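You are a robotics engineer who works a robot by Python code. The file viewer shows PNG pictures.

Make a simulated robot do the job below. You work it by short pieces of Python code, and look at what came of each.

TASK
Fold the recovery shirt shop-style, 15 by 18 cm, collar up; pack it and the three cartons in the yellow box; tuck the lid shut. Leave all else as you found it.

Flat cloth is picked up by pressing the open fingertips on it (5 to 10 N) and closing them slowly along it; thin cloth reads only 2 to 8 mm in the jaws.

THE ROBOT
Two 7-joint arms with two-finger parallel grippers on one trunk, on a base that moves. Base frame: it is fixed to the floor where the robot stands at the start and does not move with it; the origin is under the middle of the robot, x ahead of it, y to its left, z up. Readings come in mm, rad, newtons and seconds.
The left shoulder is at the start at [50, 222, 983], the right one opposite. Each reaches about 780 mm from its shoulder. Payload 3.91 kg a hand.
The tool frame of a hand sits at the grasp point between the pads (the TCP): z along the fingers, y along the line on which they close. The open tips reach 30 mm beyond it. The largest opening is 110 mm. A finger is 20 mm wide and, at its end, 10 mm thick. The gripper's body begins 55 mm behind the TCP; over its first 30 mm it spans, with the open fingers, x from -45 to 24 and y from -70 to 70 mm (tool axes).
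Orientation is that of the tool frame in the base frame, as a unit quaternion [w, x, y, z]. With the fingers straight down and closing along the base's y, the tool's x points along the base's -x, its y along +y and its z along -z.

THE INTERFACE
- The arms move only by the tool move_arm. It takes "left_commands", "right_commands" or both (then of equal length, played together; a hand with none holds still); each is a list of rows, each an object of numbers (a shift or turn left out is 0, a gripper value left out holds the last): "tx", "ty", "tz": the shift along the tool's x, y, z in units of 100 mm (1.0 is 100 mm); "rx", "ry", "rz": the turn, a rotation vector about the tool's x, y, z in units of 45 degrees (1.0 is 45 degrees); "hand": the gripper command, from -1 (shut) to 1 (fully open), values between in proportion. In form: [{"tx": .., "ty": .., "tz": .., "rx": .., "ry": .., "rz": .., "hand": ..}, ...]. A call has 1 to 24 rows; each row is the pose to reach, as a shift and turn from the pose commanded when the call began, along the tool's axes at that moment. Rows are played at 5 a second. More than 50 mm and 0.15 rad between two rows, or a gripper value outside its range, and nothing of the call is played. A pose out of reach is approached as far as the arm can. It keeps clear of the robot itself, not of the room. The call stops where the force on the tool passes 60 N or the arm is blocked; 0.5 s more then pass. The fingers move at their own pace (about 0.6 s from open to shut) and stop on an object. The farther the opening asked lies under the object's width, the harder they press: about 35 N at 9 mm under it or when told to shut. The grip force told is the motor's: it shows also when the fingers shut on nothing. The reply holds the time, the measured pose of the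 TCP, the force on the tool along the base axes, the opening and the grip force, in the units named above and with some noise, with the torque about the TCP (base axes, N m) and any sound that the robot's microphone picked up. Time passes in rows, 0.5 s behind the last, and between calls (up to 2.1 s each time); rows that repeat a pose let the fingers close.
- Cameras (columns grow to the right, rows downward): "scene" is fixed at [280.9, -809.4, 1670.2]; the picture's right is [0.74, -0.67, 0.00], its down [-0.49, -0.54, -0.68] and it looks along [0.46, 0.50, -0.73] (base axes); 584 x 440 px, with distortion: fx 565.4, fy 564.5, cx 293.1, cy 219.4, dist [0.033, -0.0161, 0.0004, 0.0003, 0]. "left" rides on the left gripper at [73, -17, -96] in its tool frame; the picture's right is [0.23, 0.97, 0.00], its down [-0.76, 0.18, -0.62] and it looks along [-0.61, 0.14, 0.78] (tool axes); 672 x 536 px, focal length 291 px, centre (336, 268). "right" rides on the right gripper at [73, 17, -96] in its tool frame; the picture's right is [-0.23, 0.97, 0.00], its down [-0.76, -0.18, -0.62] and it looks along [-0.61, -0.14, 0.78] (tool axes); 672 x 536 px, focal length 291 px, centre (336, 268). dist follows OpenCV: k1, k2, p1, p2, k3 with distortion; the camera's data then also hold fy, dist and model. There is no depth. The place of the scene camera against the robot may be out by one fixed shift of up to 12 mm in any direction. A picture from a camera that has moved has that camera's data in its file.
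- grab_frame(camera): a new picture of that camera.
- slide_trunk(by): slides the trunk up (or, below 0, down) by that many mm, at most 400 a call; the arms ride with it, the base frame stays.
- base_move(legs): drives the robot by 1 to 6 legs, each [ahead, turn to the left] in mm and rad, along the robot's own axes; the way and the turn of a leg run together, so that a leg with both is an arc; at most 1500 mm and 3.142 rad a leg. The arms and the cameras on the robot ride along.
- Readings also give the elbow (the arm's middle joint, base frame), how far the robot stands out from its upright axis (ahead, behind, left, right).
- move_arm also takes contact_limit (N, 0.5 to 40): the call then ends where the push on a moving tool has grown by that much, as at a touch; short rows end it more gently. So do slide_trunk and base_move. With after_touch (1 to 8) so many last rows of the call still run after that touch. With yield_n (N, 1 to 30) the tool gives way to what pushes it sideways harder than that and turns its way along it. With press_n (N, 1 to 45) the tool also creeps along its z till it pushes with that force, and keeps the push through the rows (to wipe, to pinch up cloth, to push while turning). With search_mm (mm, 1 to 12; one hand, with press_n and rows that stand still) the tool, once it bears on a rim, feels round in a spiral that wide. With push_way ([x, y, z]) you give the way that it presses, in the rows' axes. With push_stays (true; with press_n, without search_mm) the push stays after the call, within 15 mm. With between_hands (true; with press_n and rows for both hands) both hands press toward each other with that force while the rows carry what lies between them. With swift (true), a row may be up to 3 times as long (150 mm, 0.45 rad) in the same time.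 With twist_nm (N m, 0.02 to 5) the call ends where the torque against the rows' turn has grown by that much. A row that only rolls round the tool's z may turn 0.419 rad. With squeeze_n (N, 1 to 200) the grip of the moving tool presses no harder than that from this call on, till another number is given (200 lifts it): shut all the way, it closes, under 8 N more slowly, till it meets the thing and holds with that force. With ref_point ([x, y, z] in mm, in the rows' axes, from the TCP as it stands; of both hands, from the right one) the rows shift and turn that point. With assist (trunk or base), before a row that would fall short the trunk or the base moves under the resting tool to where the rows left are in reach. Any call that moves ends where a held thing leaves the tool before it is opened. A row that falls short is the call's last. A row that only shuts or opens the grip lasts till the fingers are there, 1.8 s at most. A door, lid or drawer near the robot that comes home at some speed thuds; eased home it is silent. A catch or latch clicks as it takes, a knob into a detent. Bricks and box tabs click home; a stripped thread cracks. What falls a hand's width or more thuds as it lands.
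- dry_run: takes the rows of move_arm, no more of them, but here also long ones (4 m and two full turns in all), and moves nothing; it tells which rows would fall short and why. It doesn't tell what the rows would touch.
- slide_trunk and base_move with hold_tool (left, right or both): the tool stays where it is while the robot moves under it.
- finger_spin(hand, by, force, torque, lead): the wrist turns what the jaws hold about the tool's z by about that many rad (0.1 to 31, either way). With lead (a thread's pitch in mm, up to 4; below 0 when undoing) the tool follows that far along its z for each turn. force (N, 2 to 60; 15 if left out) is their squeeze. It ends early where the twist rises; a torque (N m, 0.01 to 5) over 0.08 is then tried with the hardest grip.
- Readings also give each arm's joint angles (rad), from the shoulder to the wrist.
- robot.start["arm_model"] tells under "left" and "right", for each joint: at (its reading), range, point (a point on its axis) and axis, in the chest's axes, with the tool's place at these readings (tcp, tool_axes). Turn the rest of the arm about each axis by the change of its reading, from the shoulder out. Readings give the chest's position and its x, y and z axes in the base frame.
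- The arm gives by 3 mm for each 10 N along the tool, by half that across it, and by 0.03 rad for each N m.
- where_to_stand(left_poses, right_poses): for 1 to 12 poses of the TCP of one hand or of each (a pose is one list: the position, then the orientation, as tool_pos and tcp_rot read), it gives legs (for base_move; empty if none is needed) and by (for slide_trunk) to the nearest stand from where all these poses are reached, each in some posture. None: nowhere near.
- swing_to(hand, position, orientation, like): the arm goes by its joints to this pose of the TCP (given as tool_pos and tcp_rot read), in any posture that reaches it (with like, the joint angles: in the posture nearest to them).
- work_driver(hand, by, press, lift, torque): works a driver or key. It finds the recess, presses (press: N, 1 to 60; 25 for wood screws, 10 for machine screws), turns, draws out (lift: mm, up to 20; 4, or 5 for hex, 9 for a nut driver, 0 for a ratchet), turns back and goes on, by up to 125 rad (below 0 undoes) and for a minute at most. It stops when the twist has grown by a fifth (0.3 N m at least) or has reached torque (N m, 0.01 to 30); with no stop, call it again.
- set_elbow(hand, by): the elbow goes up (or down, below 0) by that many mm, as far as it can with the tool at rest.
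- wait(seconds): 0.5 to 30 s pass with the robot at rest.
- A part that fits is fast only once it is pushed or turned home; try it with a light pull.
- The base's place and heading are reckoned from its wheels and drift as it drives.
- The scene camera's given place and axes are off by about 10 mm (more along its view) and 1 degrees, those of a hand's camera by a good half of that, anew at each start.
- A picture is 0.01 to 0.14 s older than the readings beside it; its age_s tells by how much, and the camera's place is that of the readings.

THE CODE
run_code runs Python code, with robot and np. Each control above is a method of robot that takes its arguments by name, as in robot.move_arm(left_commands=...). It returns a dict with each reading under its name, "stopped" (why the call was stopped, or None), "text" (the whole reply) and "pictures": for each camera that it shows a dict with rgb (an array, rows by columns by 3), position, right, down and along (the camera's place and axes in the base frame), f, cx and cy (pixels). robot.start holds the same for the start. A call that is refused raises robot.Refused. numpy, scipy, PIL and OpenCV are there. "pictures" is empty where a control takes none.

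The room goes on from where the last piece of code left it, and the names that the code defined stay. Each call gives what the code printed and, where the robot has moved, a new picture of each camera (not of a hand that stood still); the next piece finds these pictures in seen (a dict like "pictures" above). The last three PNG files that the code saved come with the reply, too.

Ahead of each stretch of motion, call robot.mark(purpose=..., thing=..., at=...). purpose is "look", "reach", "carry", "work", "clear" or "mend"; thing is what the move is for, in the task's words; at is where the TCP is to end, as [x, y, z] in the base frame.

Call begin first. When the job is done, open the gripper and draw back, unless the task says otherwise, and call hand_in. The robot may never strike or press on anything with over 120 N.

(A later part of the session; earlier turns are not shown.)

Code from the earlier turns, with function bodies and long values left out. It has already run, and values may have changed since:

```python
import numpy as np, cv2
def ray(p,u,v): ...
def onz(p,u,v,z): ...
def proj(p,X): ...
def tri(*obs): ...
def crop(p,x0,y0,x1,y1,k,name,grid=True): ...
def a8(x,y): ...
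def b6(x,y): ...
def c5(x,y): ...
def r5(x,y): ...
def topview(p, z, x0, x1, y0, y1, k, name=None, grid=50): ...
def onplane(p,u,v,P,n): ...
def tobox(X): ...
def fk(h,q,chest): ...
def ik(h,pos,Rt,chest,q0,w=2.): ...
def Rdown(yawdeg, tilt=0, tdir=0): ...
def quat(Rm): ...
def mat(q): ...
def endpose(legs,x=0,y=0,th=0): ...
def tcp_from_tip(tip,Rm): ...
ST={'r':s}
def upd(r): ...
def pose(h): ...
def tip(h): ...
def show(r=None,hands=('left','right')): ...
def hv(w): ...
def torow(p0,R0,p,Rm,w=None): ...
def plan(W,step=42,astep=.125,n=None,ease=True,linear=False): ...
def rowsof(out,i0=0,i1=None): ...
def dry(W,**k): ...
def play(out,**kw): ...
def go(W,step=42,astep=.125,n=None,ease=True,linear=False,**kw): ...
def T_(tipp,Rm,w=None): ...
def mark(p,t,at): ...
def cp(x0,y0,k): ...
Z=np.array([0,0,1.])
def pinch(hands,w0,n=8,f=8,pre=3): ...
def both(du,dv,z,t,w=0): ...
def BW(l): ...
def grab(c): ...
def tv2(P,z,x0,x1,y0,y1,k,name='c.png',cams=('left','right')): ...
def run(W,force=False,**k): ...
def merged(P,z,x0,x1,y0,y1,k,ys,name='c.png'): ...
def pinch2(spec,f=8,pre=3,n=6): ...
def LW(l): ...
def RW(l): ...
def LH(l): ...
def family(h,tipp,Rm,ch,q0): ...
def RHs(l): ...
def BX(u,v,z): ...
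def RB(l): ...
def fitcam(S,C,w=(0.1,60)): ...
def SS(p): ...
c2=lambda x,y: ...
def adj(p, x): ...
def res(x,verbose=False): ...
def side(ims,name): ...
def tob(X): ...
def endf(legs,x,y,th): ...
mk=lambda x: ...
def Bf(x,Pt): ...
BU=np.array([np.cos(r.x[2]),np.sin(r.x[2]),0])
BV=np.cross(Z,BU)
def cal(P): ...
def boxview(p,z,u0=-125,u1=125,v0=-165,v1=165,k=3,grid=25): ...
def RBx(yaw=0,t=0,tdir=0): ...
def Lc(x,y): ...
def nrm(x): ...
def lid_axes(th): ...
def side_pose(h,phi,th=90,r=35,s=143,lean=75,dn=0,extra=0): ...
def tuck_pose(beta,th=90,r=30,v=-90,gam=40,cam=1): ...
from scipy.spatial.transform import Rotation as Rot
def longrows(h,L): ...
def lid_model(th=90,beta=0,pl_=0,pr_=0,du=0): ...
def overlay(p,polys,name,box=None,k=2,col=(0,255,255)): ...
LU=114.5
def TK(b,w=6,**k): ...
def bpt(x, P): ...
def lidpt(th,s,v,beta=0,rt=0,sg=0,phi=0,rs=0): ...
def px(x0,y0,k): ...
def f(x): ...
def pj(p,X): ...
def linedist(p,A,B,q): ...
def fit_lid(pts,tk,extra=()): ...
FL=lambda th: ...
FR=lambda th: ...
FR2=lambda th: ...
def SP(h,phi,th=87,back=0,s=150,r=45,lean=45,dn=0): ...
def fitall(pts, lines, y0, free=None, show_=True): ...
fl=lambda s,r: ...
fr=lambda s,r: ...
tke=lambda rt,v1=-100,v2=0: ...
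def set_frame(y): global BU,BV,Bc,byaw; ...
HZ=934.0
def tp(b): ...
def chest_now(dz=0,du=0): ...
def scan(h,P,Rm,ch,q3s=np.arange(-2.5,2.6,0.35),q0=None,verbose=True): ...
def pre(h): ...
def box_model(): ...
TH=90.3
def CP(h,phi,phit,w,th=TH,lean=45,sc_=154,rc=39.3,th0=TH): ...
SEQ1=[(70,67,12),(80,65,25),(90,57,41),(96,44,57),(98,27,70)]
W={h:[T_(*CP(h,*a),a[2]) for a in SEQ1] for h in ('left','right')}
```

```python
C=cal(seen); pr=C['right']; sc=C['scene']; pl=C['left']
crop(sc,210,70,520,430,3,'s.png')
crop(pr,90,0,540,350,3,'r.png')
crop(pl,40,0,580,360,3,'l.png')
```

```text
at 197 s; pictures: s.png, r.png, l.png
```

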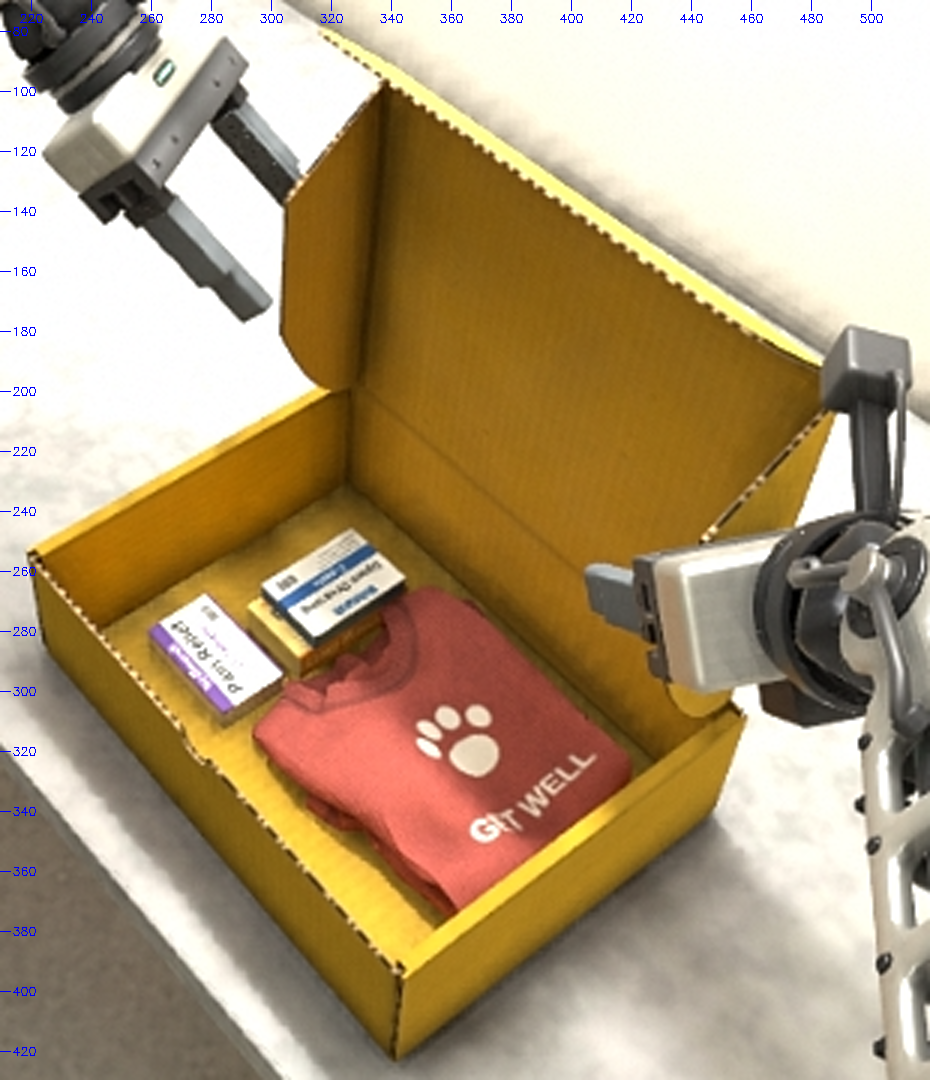

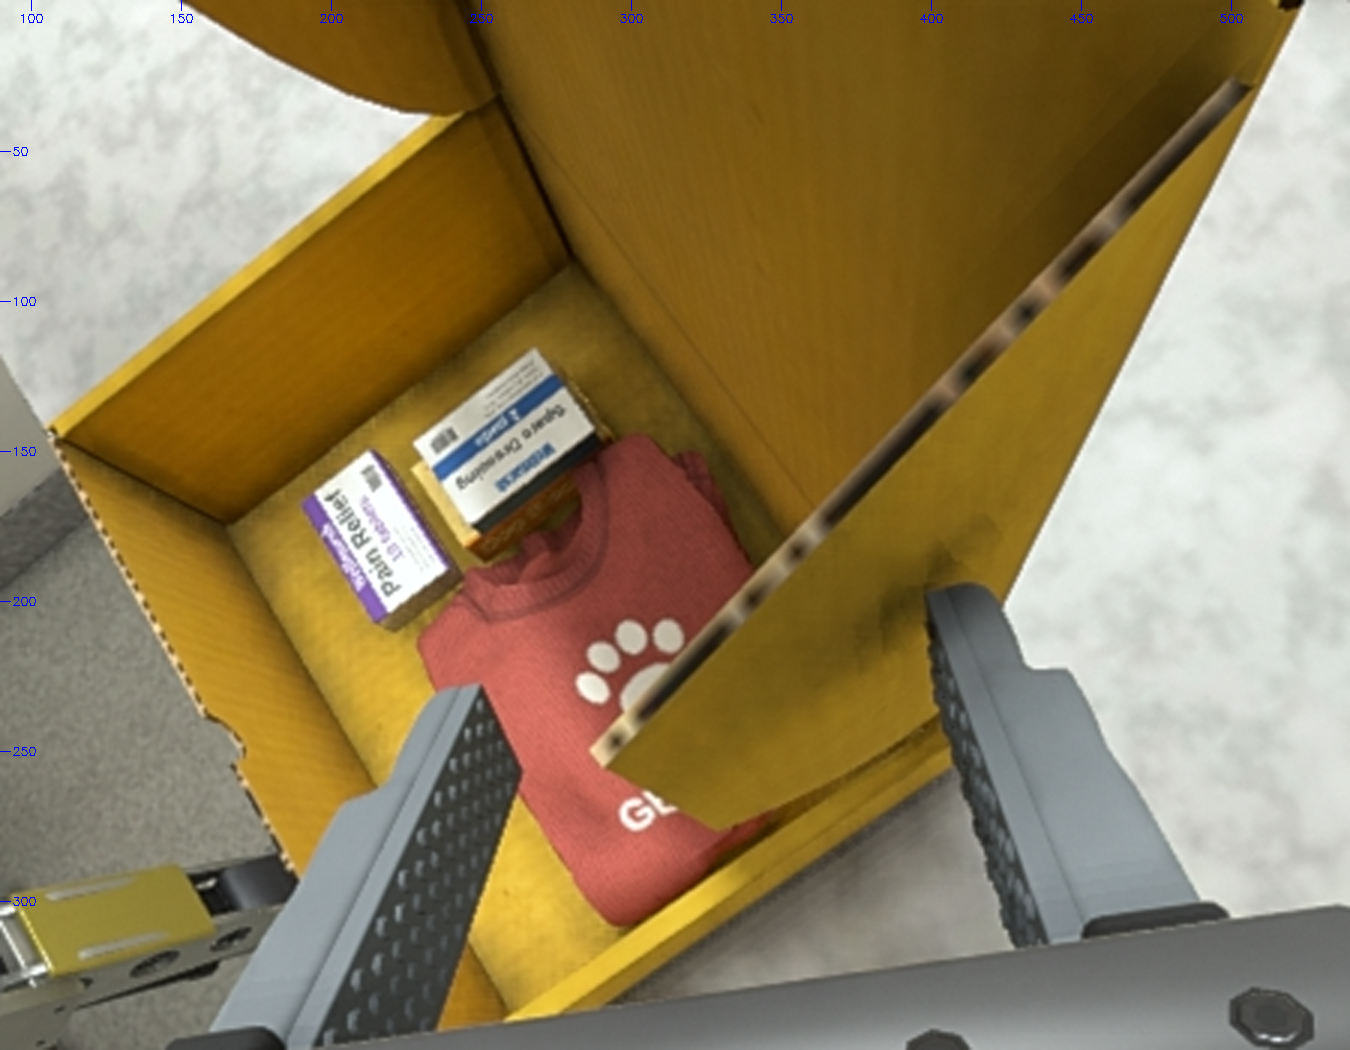

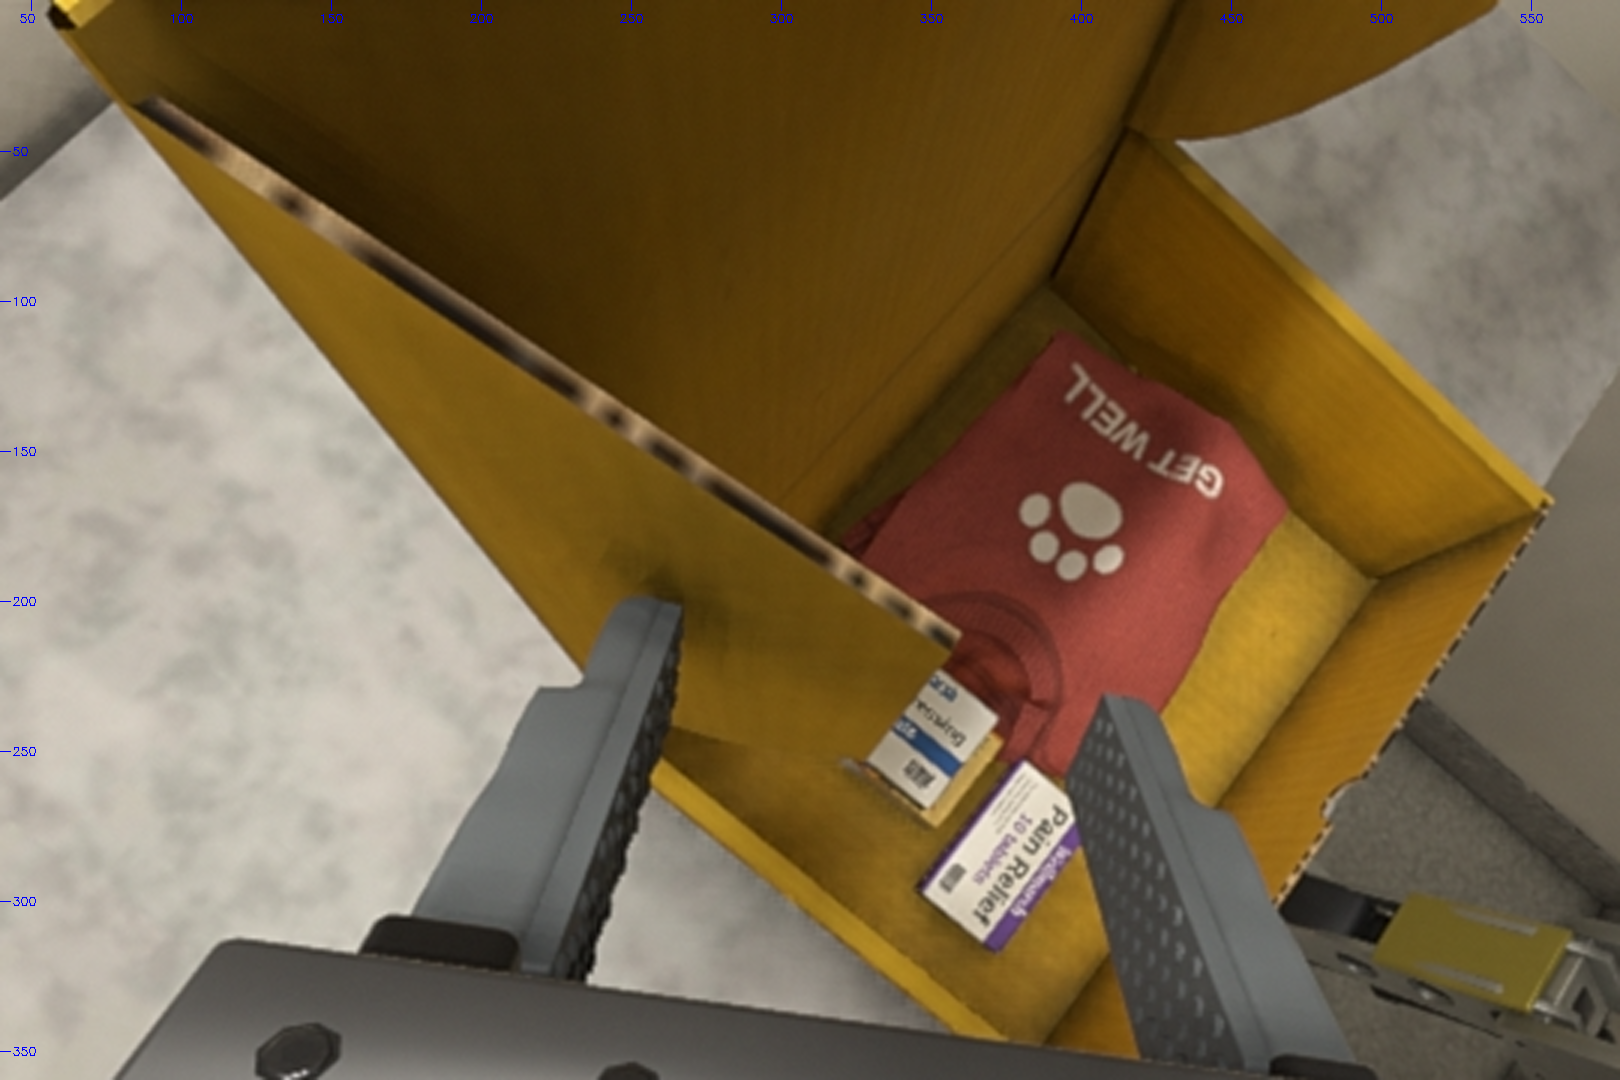

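```python
S=px(210,70,3); Rr=px(90,0,3); Ll=px(40,0,3)
pts=[(sc,S(285,205),fl(189,85)),(sc,S(280,333),fl(101,85)),(sc,S(27,553),(-115.5,160.5,933)),(sc,S(402,976),(-115.5,-160.5,933)),(sc,S(397,1061),(-115.5,-160.5,841)),(sc,S(746,714),(115.5,-160.5,933)),(sc,S(346,482),(113,149.5,843.5)),
 (pr,Rr(598,757),fr(189,85)),(pr,Rr(1240,85),fr(218,1)),(pr,Rr(718,829),fr(101,85)),(pr,Rr(48,430),(-115.5,160.5,933)),(pr,Rr(228,523),(-113,149.5,843.5)),(pr,Rr(570,260),(113,149.5,843.5)),
 (pl,Ll(957,642),fl(189,85)),(pl,Ll(146,103),fl(218,1)),(pl,Ll(866,761),fl(101,85)),(pl,Ll(1554,501),(-115.5,-160.5,933)),(pl,Ll(1376,578),(-113,-149.5,843.5)),(pl,Ll(1048,284),(113,-149.5,843.5))]
y=fitall(pts,[],[3,0,1,92,54,98,98],free=[0,1,2,3,5,6])
x=[y[0],y[1],0,y[2],0,0]
for h,sg in (('left',1),('right',-1)):
    P,Rm=pose(h); nout=Rm[:,1]*np.sign(Rm[:,1]@BU); c=tip(h)+nout*35+Rm[:,0]*8
    O=bpt(x,lidpt(y[3],0,sg*148)); ea=nrm(bpt(x,lidpt(y[3],100,sg*148))-O); er=nrm(bpt(x,lidpt(y[3],0,sg*148,sg=sg,phi=y[5 if sg>0 else 6],rs=100))-O)
    print(h,'contact s,r,off',np.round([(c-O)@ea,(c-O)@er,(c-O)@np.cross(ea,er)],1))
```

```text
du dv yaw th beta phiL phiR [-2.2, 4.9, -1.6, 92.7, 54.0, 104.4, 85.2] 
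 [-1.0, -1.4, -1.3, -0.6, -0.2, -0.7, -0.5, 0.4, -1.9, 0.0, -1.4, 1.0, 0.5, -0.2, 0.6, 0.3, 2.8, 1.6, -1.6, -0.8, 2.5, -0.9, 0.9, 2.4, 4.2, -1.1, 1.4, 0.7, -3.2, 1.3, 3.2, -1.2, -0.8, -0.3, 0.3, 2.5, -1.1, -0.9]
left contact s,r,off [151.7  46.9  -2. ]
right contact s,r,off [153.3  34.1   1. ]
at 197 s; pictures: none, as the robot has not moved
```

```python
def contact(h,w=70):
    P,Rm=pose(h); nout=Rm[:,1]*np.sign(Rm[:,1]@BU); return tip(h)+nout*w/2+Rm[:,0]*8
set_frame(y); YB=y.copy()
def CQ(h,c,phit,w=70,lean=45):
    _,Rm=side_pose(h,phit,th=90,lean=lean); nout=Rm[:,1]*np.sign(Rm[:,1]@BU)
    return c-nout*w/2-Rm[:,0]*8,Rm
cL=contact('left'); cR=contact('right'); print(tob(cL),tob(cR))
for h in ('left','right'):
    Rm=pose(h)[1]; print(h,np.degrees(np.arctan2(Rm[:,2]@BU,abs(Rm[:,2]@BV))))
cL1=cL+BV*4-Z*1.0-BU*3; cR1=cR+BV*10.5-Z*1.0-BU*3
mark('work','side flaps: even them past square',CQ('right',cR1,14)[0])
W={'left':[T_(*CQ('left',(cL+cL1)/2,13),70),T_(*CQ('left',cL1,-2),70)],'right':[T_(*CQ('right',(cR+cR1)/2-Z*0.5,19),70),T_(*CQ('right',cR1,14),70)]}
run(W,astep=0.085,step=10)
print(ST['r']['left_moment'],ST['r']['right_moment'])
```

```text
[  75.8  138.3 1087.7] [  87.8 -151.9 1088.8]
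left 30.015538776308166
right 24.554949141218195
rows 8 every row is in reach
t 198.8 stopped None base [229.7, -427.9, -0.068] chest z 1178.7
left tcp [763.8, -297.6, 1104.2] tip [ 760.5 -318.6 1083. ] z [-0.11 -0.7  -0.71] F [1.4, 3.7, -0.4] open 69.7 grip 0.1 elbow [527.7, -26.5, 1217.8] q [1.74, 0.777, -1.656, 1.271, -0.733, 1.335, -1.216]
right tcp [732.6, -624.4, 1100.3] tip [ 740.2 -604.5 1079.1] z [ 0.25  0.66 -0.71] F [-0.6, -3.8, -0.4] open 69.3 grip 0.4 elbow [426.9, -874.0, 1285.2] q [-0.984, 2.292, 0.908, 1.6, -0.534, 0.831, -1.023]
>> left joints allow a turn about the tool's z of: [1.92, -4.538]
>> right joints allow a turn about the tool's z of: [4.363, -2.094]
[0.07, 0.01, 0.15] [-0.06, 0.0, -0.15]
at 199 s; pictures: scene, right, left
```

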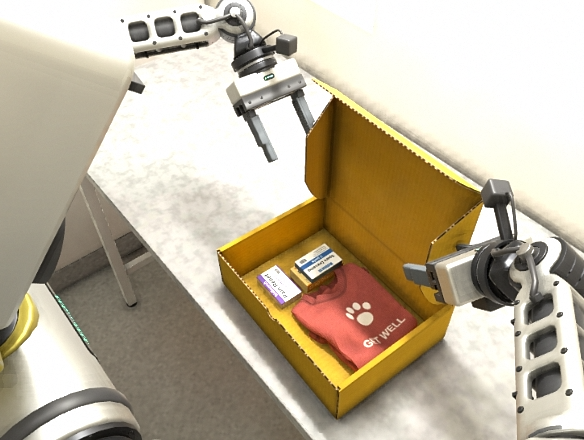

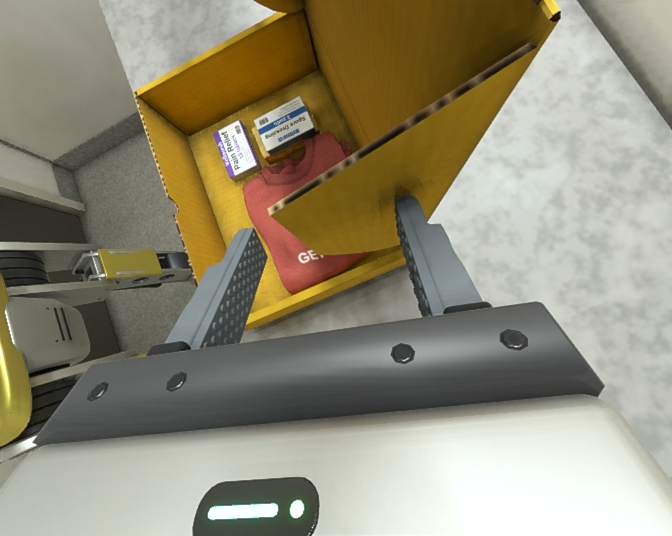

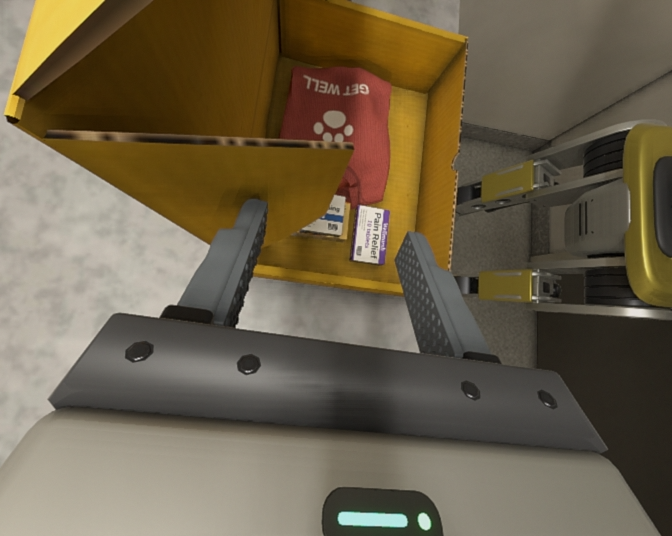

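```python
C=cal(seen); pr=C['right']; sc=C['scene']; pl=C['left']
crop(sc,210,70,520,430,3,'s.png')
crop(pr,120,0,570,350,3,'r.png')
crop(pl,0,0,480,310,3,'l.png')
```

```text
at 199 s; pictures: s.png, r.png, l.png
```

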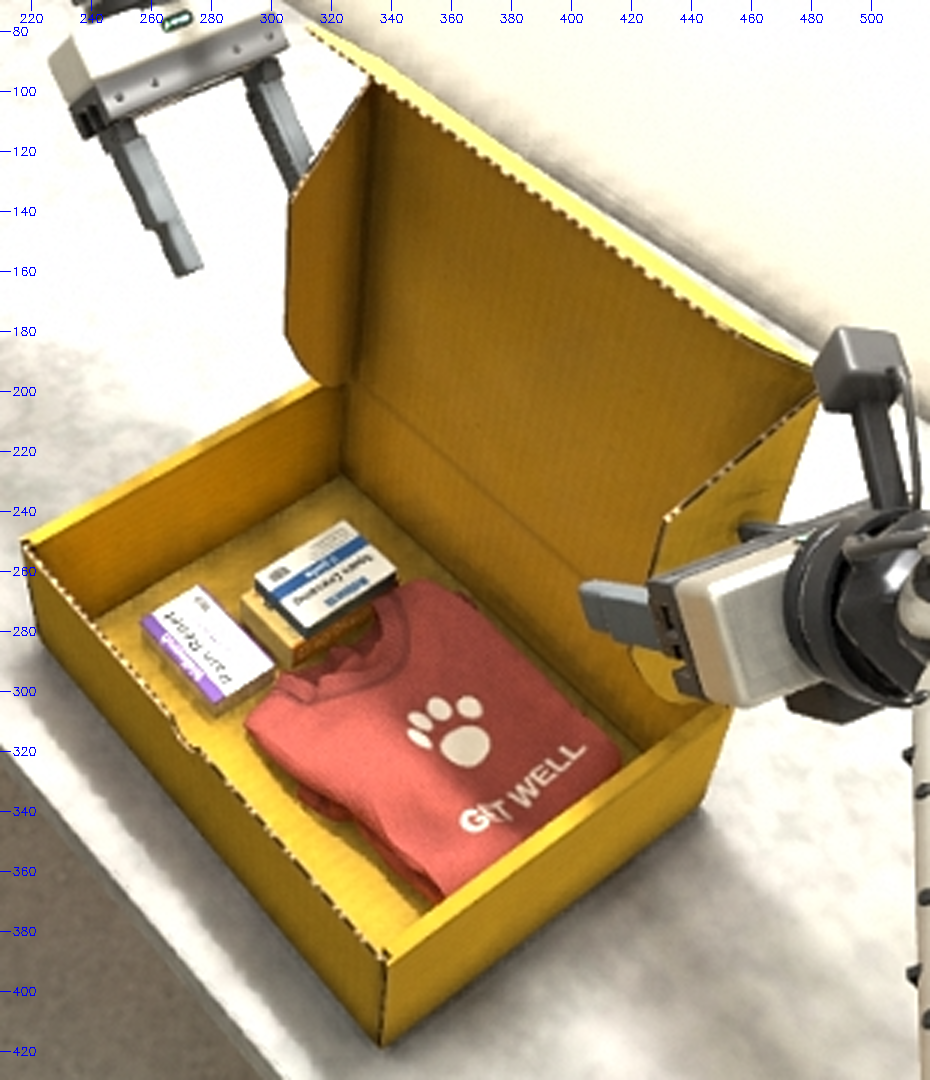

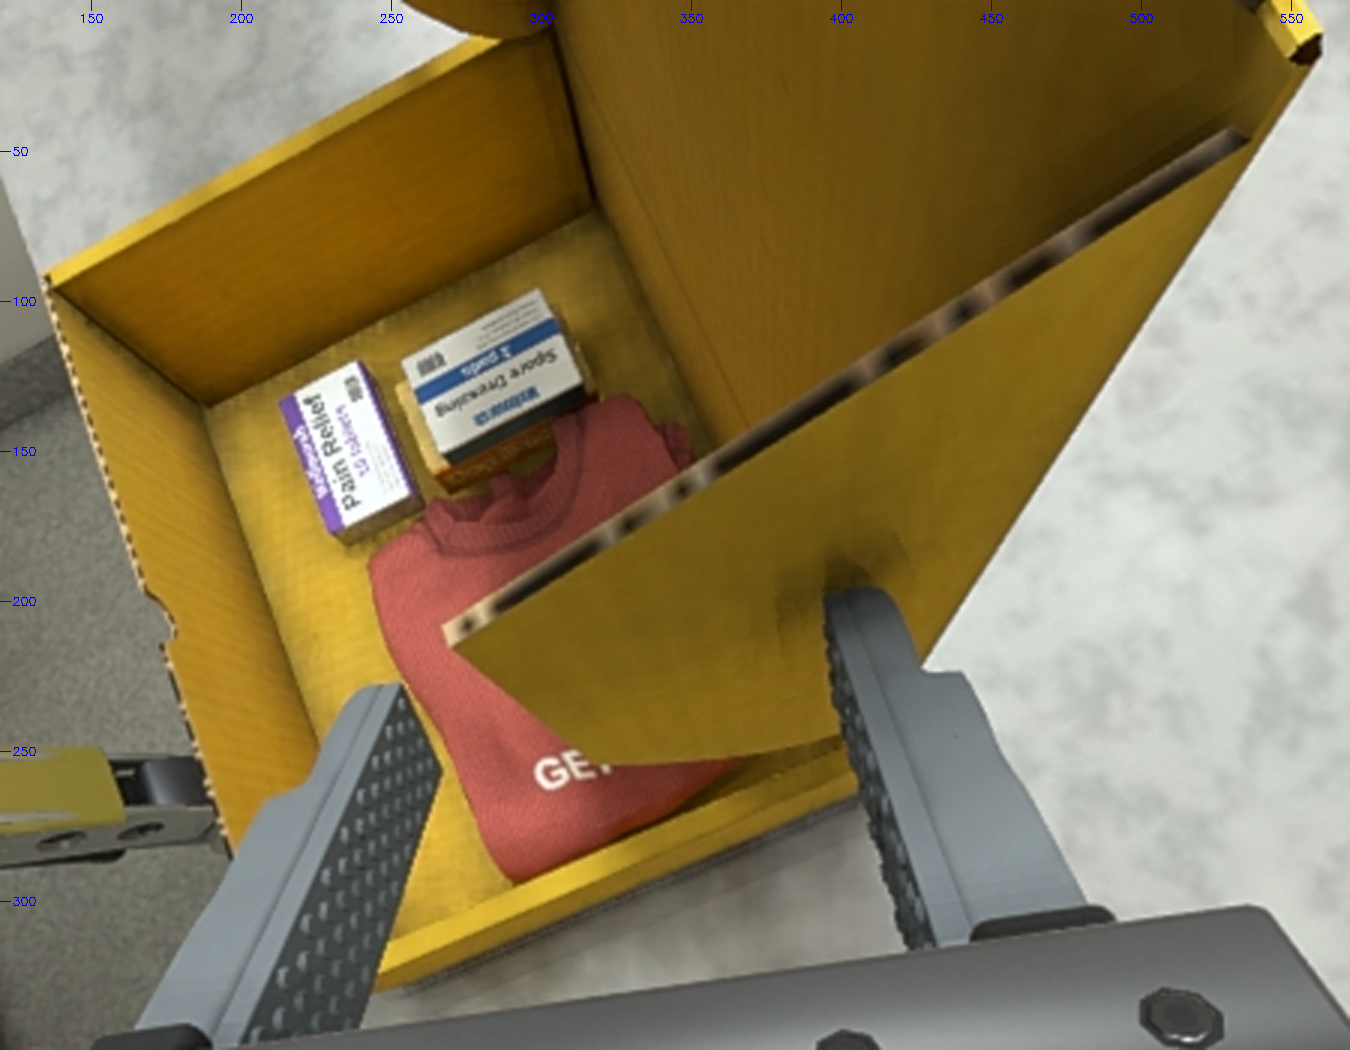

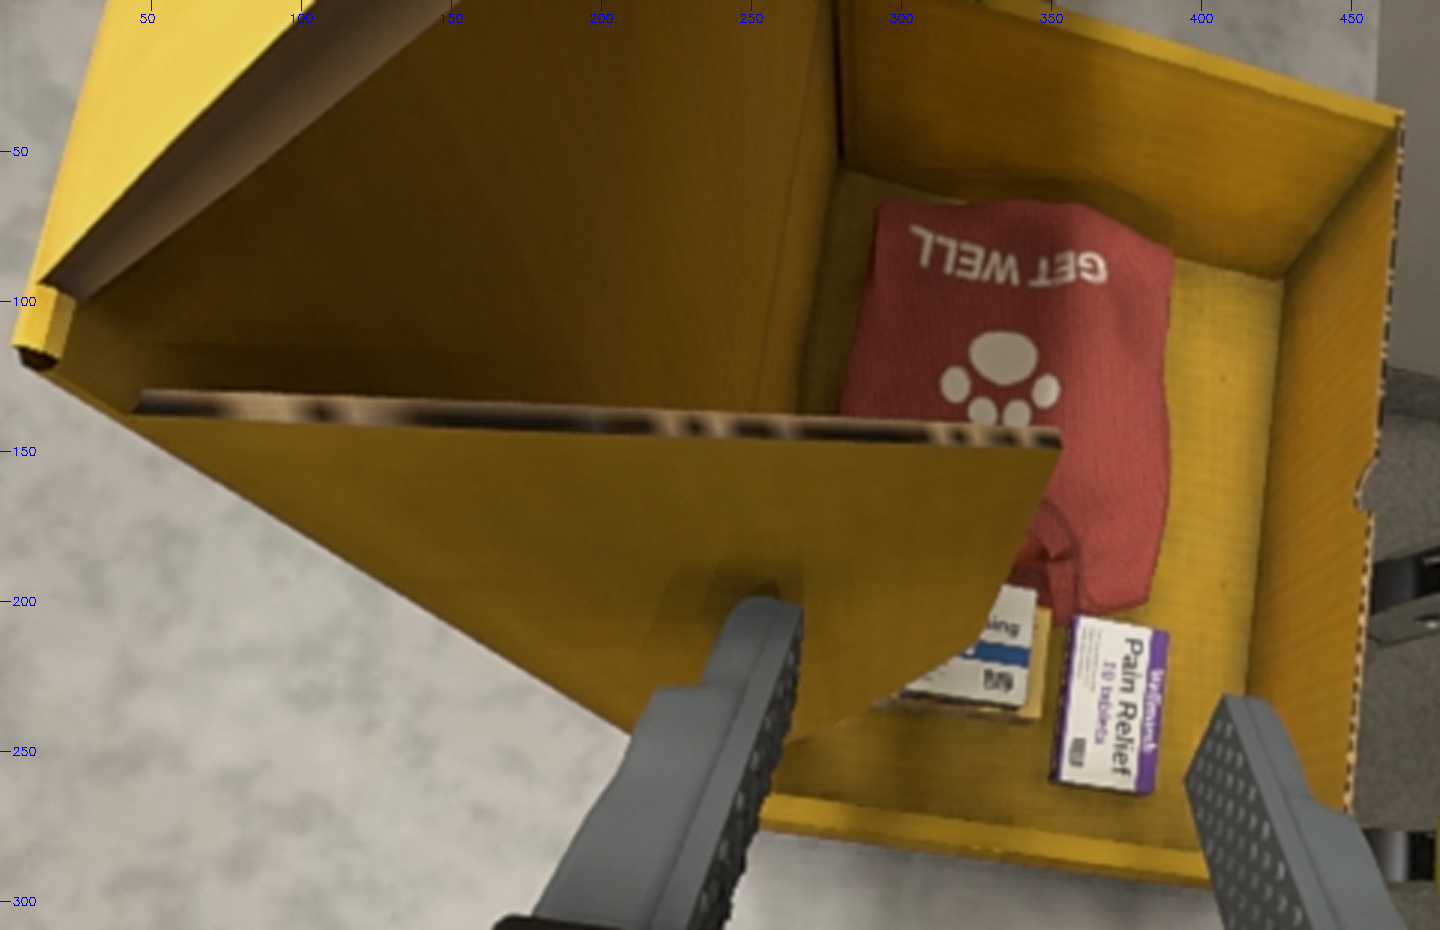

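```python
S=px(210,70,3); Rr=px(120,0,3); Ll=px(0,0,3)
pts=[(sc,S(291,202),fl(189,85)),(sc,S(286,335),fl(101,85)),(sc,S(666,519),fr(189,85)),(sc,S(21,542),(-115.5,160.5,933)),(sc,S(387,963),(-115.5,-160.5,933)),(sc,S(383,1049),(-115.5,-160.5,841)),(sc,S(341,475),(113,149.5,843.5)),
 (pr,Rr(447,637),fr(189,85)),(pr,Rr(1240,136),fr(218,1)),(pr,Rr(594,762),fr(101,85)),(pr,Rr(42,277),(-115.5,160.5,933)),(pr,Rr(207,407),(-113,149.5,843.5)),(pr,Rr(595,210),(113,149.5,843.5)),
 (pl,Ll(1061,438),fl(189,85)),(pl,Ll(137,402),fl(218,1)),(pl,Ll(976,646),fl(101,85)),(pl,Ll(1404,112),(-115.5,-160.5,933)),(pl,Ll(1283,281),(-113,-149.5,843.5)),(pl,Ll(842,168),(113,-149.5,843.5))]
y=fitall(pts,[],[3,0,1,92,54,98,98],free=[0,1,2,3,5,6])
def contacts_in_lid(y):
    x=[y[0],y[1],0,y[2],0,0]
    for h,sg in (('left',1),('right',-1)):
        c=contact(h)
        O=bpt(x,lidpt(y[3],0,sg*148)); ea=nrm(bpt(x,lidpt(y[3],100,sg*148))-O); er=nrm(bpt(x,lidpt(y[3],0,sg*148,sg=sg,phi=y[5 if sg>0 else 6],rs=100))-O)
        print(h,'contact s,r,off',np.round([(c-O)@ea,(c-O)@er,(c-O)@np.cross(ea,er)],1))
contacts_in_lid(y)
```

```text
du dv yaw th beta phiL phiR [-1.6, 12.5, -2.1, 91.7, 54.0, 111.2, 91.5] 
 [-1.6, 0.8, -1.2, -0.5, -1.9, 1.3, -0.0, -0.5, 0.1, 0.4, -1.3, -0.0, 0.5, -0.2, -0.1, 0.8, 1.7, 0.7, -1.5, -0.9, 1.7, -1.2, -1.2, 1.5, 3.1, -2.2, 3.0, -0.2, -0.9, 6.2, 2.8, -4.1, -1.3, -0.0, 0.5, 0.6, -2.8, -0.7]
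left contact s,r,off [153.2  47.9  -4.4]
right contact s,r,off [150.2  32.    0.5]
at 199 s; pictures: none, as the robot has not moved
```

```python
set_frame(y); YB=y.copy()
def about_hinge(X,d):
    H=BX(LU,0,HZ); return H+Rot.from_rotvec(-BV*np.radians(d)).apply(X-H)
print(tob(about_hinge(BX(LU,0,1100),30)))
cL=contact('left'); cR=contact('right'); TH2=y[3]
offL=BU*6; offR=BU*1
def ST2(h,th,phit,w,dv):
    c0,off=(cL,offL) if h=='left' else (cR,offR)
    c=about_hinge(c0+off,TH2-th)-off+BV*dv
    return T_(*CQ(h,c,phit,w),w)
ths=(87,80,72,64)
W={'left':[ST2('left',t,-2,w,0) for t,w in zip(ths,(74,79,84,84))],'right':[ST2('right',t,p,w,d) for t,p,w,d in zip(ths,(13,11,9,8),(74,79,84,84),(2,3.5,4,4))]}
mark('work','lid: lower it with the side flaps held in',W['right'][-1][0] if False else CQ('right',about_hinge(cR,TH2-64),8,84)[0])
run(W,step=13)
```

```text
[  31.5    0.  1077.8]
rows 8 every row is in reach
t 200.8 stopped None base [229.7, -427.9, -0.068] chest z 1178.4
left tcp [688.3, -288.8, 1068.4] tip [ 685.2 -309.8 1047.2] z [-0.1  -0.7  -0.71] F [-0.3, 1.6, 0.0] open 83.9 grip 0.0 elbow [485.4, 25.2, 1204.0] q [1.735, 1.019, -1.71, 1.696, -0.791, 1.152, -1.143]
right tcp [661.3, -613.9, 1073.5] tip [ 666.7 -593.3 1052.3] z [ 0.18  0.69 -0.71] F [-0.1, -1.7, 1.0] open 84.2 grip 0.6 elbow [390.9, -899.8, 1274.9] q [-0.916, 2.154, 0.831, 1.878, -0.607, 0.766, -1.03]
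>> left joints allow a turn about the tool's z of: [1.92, -4.538]
>> right joints allow a turn about the tool's z of: [4.712, -2.094]
at 201 s; pictures: scene, right, left
```

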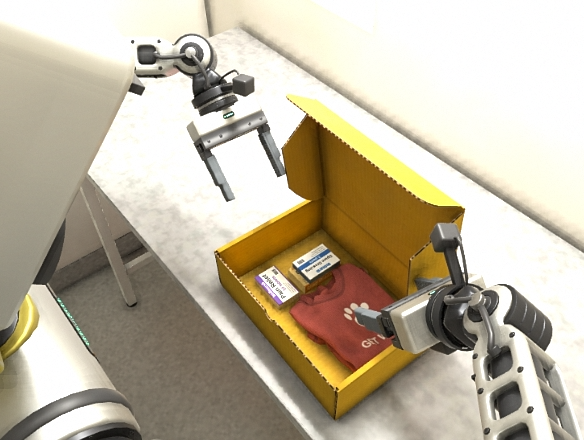

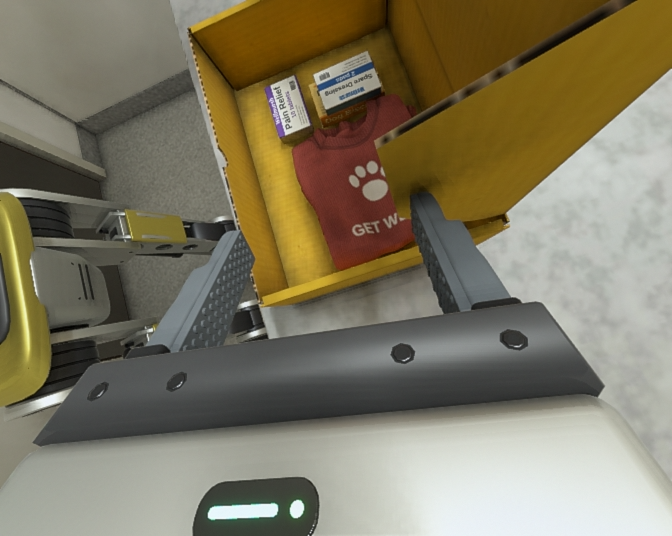

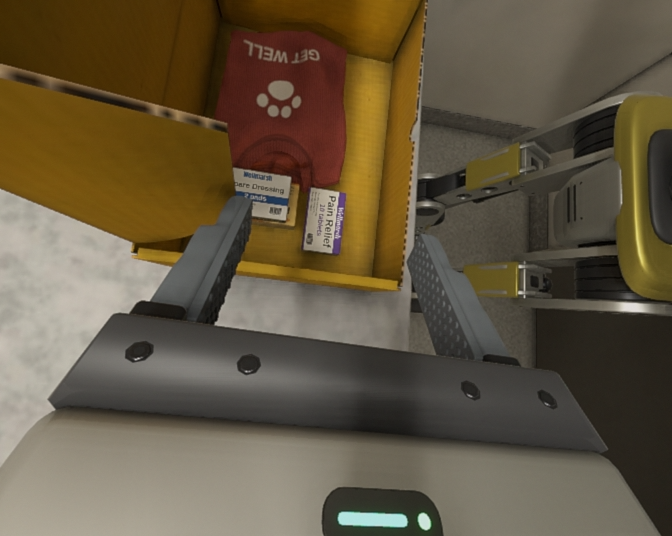

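```python
C=cal(seen); pr=C['right']; sc=C['scene']; pl=C['left']
crop(sc,200,70,520,430,3,'s.png')
crop(pr,170,0,672,330,3,'r.png')
crop(pl,0,0,450,310,3,'l.png')
print(ST['r']['left_moment'],ST['r']['right_moment'])
```

```text
[0.0, -0.09, 0.1] [0.0, -0.02, -0.08]
at 201 s; pictures: s.png, r.png, l.png
```

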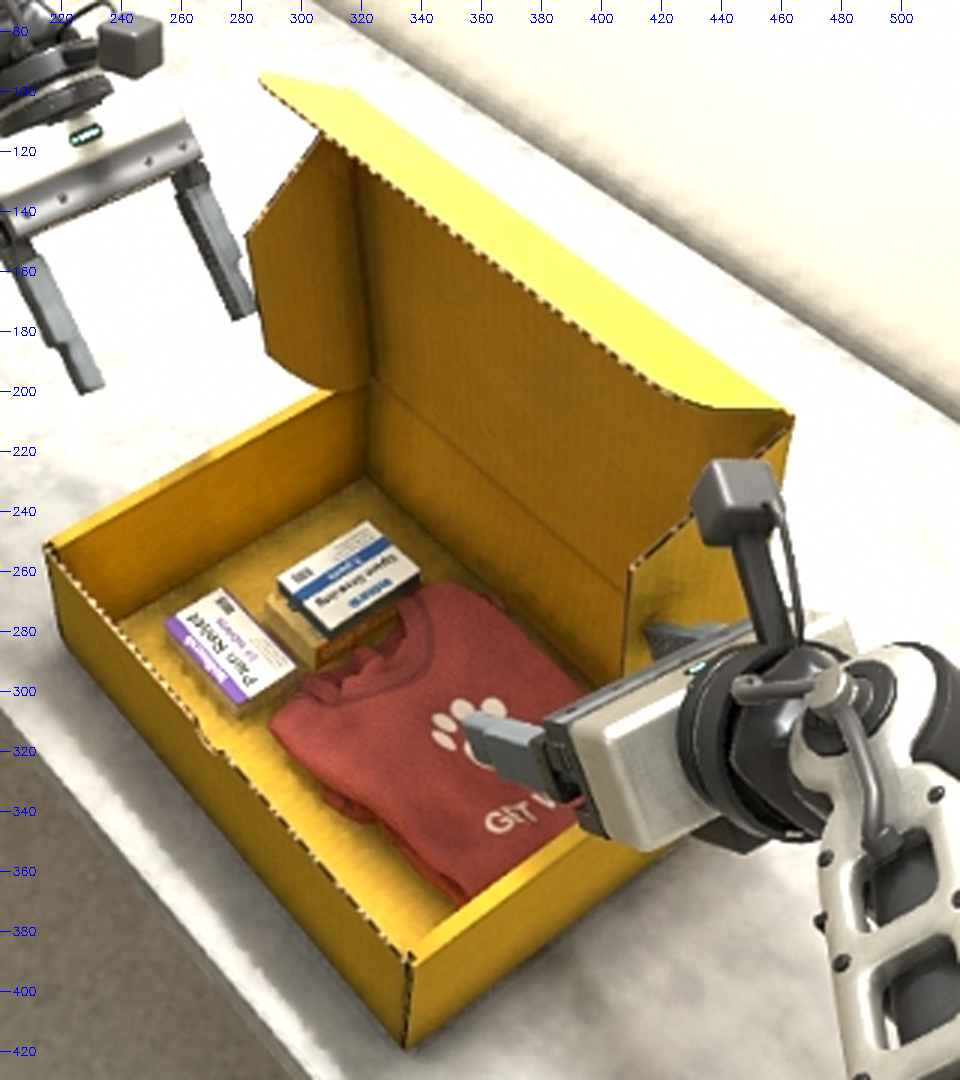

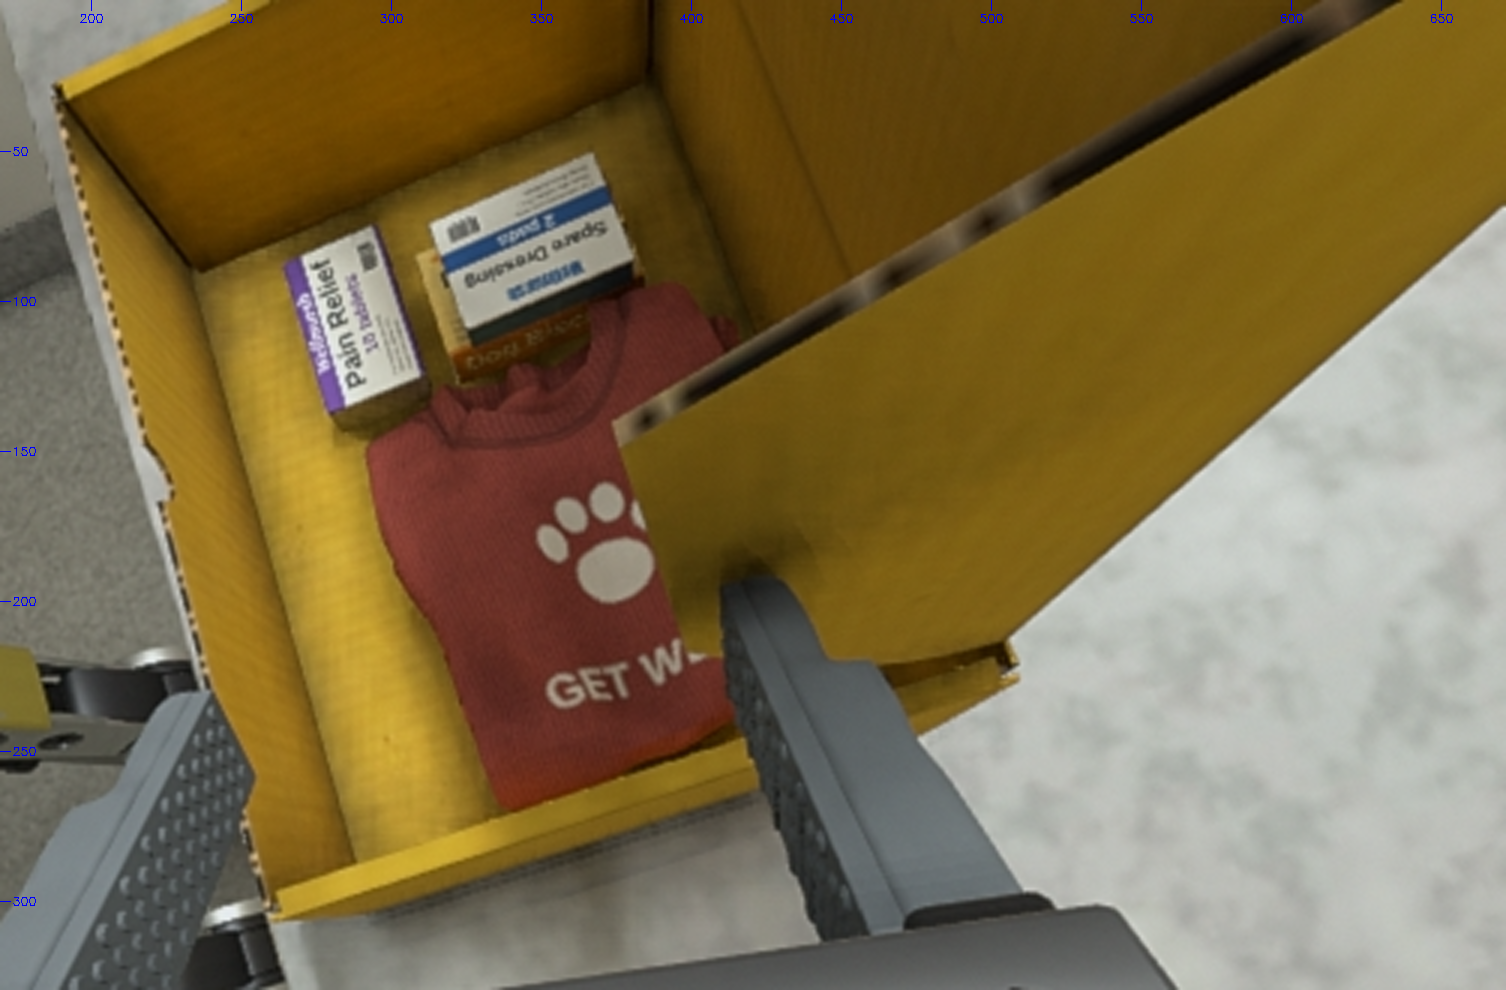

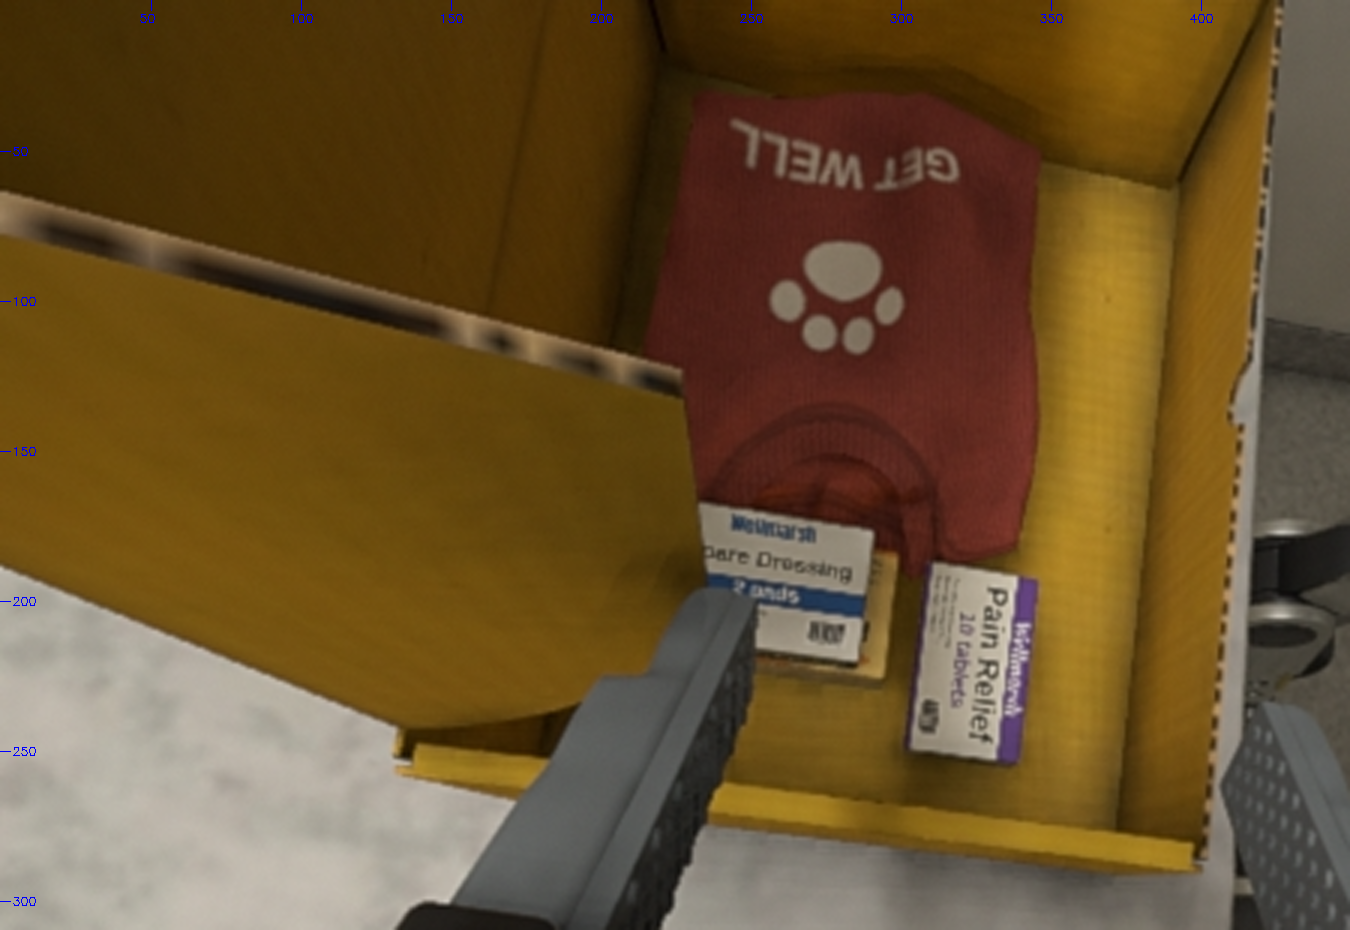

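```python
S=px(200,70,3); Rr=px(170,0,3); Ll=px(0,0,3)
pts=[(sc,S(245,237),fl(189,85)),(sc,S(268,354),fl(101,85)),(sc,S(629,570),fr(189,85)),(sc,S(795,416),fr(228,0)),(sc,S(44,547),(-115.5,160.5,933)),(sc,S(411,965),(-115.5,-160.5,933)),(sc,S(405,1052),(-115.5,-160.5,841)),(sc,S(364,477),(113,149.5,843.5)),
 (pr,Rr(616,434),fr(189,85)),(pr,Rr(682,652),fr(101,85)),(pr,Rr(55,87),(-115.5,160.5,933)),(pr,Rr(199,272),(-113,149.5,843.5)),(pr,Rr(650,82),(113,149.5,843.5)),(pr,Rr(1019,680),(115.5,-160.5,933)),
 (pl,Ll(683,383),fl(189,85)),(pl,Ll(1178,188),(-113,-149.5,843.5)),(pl,Ll(665,62),(113,-149.5,843.5)),(pl,Ll(394,772),(115.5,160.5,933)),(pl,Ll(1203,871),(-115.5,160.5,933))]
lines=[(pl,Ll(0,213),lambda y:(fl(218,1)(y),fl(189,85)(y))),(pr,Rr(1330,15),lambda y:(fr(218,1)(y),fr(189,85)(y))),(sc,S(330,140),tke(78)),(sc,S(620,357),tke(78))]
y=fitall(pts,lines,[0,12,-2,78,54,98,98])
def contacts_in_lid(y,w=70):
    x=[y[0],y[1],0,y[2],0,0]
    for h,sg in (('left',1),('right',-1)):
        c=contact(h,w)
        O=bpt(x,lidpt(y[3],0,sg*148)); ea=nrm(bpt(x,lidpt(y[3],100,sg*148))-O); er=nrm(bpt(x,lidpt(y[3],0,sg*148,sg=sg,phi=y[5 if sg>0 else 6],rs=100))-O)
        print(h,'contact s,r,off',np.round([(c-O)@ea,(c-O)@er,(c-O)@np.cross(ea,er)],1))
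contacts_in_lid(y,84)
```

```text
du dv yaw th beta phiL phiR [-5.6, 14.4, -1.9, 83.4, 52.6, 101.4, 93.7] 
 [-0.8, -0.3, -1.9, -0.8, -1.1, -0.1, -2.1, -1.0, -0.4, -1.5, -0.7, 0.5, -1.1, -0.3, 0.5, -0.5, 0.5, -0.0, -0.3, -2.5, 2.3, 0.3, -0.8, 1.9, 3.3, -1.3, 0.2, 0.2, 0.5, -0.9, 1.6, 0.9, -1.0, -0.6, 1.9, 0.3, -0.9, 0.7, -0.6, 2.7, -0.9, 0.7]
left contact s,r,off [130.6  93.2  -2.9]
right contact s,r,off [133.6  76.3   1.4]
at 201 s; pictures: none, as the robot has not moved
```

```python
set_frame(y); YB=y.copy()
def SD(h,th,w=53,Vc=140,mc=55,s=150,eps=15,lam=65,tht=None):
    sg=1 if h=='left' else -1; V=sg*BV
    a,m=lid_axes(th); c=BX(LU,0,HZ)+a*s+m*mc+V*Vc
    a,m=lid_axes(th if tht is None else tht); e=np.radians(eps); l=np.radians(lam)
    t=-V*np.cos(e)+m*np.sin(e); n=-m*np.cos(e)-V*np.sin(e)
    z=t*np.sin(l)-a*np.cos(l); x=a*np.sin(l)+t*np.cos(l)
    return c+n*w/2-x*9,np.stack([x,np.cross(z,x),z],1)
print(tob(tip('left')),tob(tip('right')),tob(ST['r']['chest position']))
fw=np.array([np.cos(-0.068),np.sin(-0.068),0])
W={}
for h in ('left','right'):
    sg=1 if h=='left' else -1
    P,Rm=SD(h,88,74,Vc=222,eps=6,lam=56)
    P0=tip(h); R0=pose(h)[1]
    Rmid=(Rot.from_matrix(R0)*Rot.from_rotvec(0.35*Rot.from_matrix(R0.T@Rm).as_rotvec())).as_matrix()
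    W[h]=[T_(P0+sg*BV*32+BU*16+Z*8,Rmid,80),T_(P-fw*70,Rm,74)]
    print(h,tob(P-fw*70))
mark('mend','lid: take it anew by its side edges',SD('right',88,74,Vc=222)[0])
run(W,step=22)
upd(robot.base_move(legs=[[70,0]])); show()
```

```text
[ -33.5  139.6 1047.2] [ -18.9 -144.2 1052.3] [-474.2  -26.3 1178.4]
left [  21.9  219.7 1075.8]
right [  21.9 -226.5 1075.8]
rows 6 every row is in reach
t 202.7 stopped None base [229.7, -427.9, -0.068] chest z 1179.5
left tcp [757.0, -212.2, 1089.8] tip [ 751.9 -236.6 1073.2] z [-0.17 -0.81 -0.55] F [-1.0, -0.1, -0.9] open 73.6 grip 0.1 elbow [506.8, 3.6, 1190.5] q [1.634, 0.915, -1.618, 1.127, -0.559, 1.515, -1.552]
right tcp [695.7, -705.1, 1091.7] tip [ 696.6 -680.3 1074.8] z [ 0.03  0.83 -0.56] F [0.0, -0.1, -0.4] open 74.7 grip 0.0 elbow [410.9, -891.3, 1267.1] q [-0.995, 2.217, 0.714, 1.367, -0.129, 1.257, -1.738]
>> left joints allow a turn about the tool's z of: [1.571, -4.887]
>> right joints allow a turn about the tool's z of: [5.061, -1.396]
t 204.2 stopped None base [301.9, -422.5, -0.072] chest z 1178.6
left tcp [826.5, -217.6, 1090.8] tip [ 821.5 -242.  1074. ] z [-0.17 -0.81 -0.56] F [-0.4, 0.1, -0.8] open 73.6 grip 0.0 elbow [577.7, -3.3, 1190.0] q [1.634, 0.915, -1.62, 1.129, -0.56, 1.515, -1.55]
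right tcp [765.3, -709.3, 1092.5] tip [ 766.2 -684.5 1075.6] z [ 0.03  0.83 -0.56] F [0.0, -0.2, 0.2] open 74.7 grip 0.1 elbow [480.8, -894.5, 1269.5] q [-0.991, 2.215, 0.714, 1.37, -0.131, 1.253, -1.737]
at 204 s; pictures: scene, right, left
```

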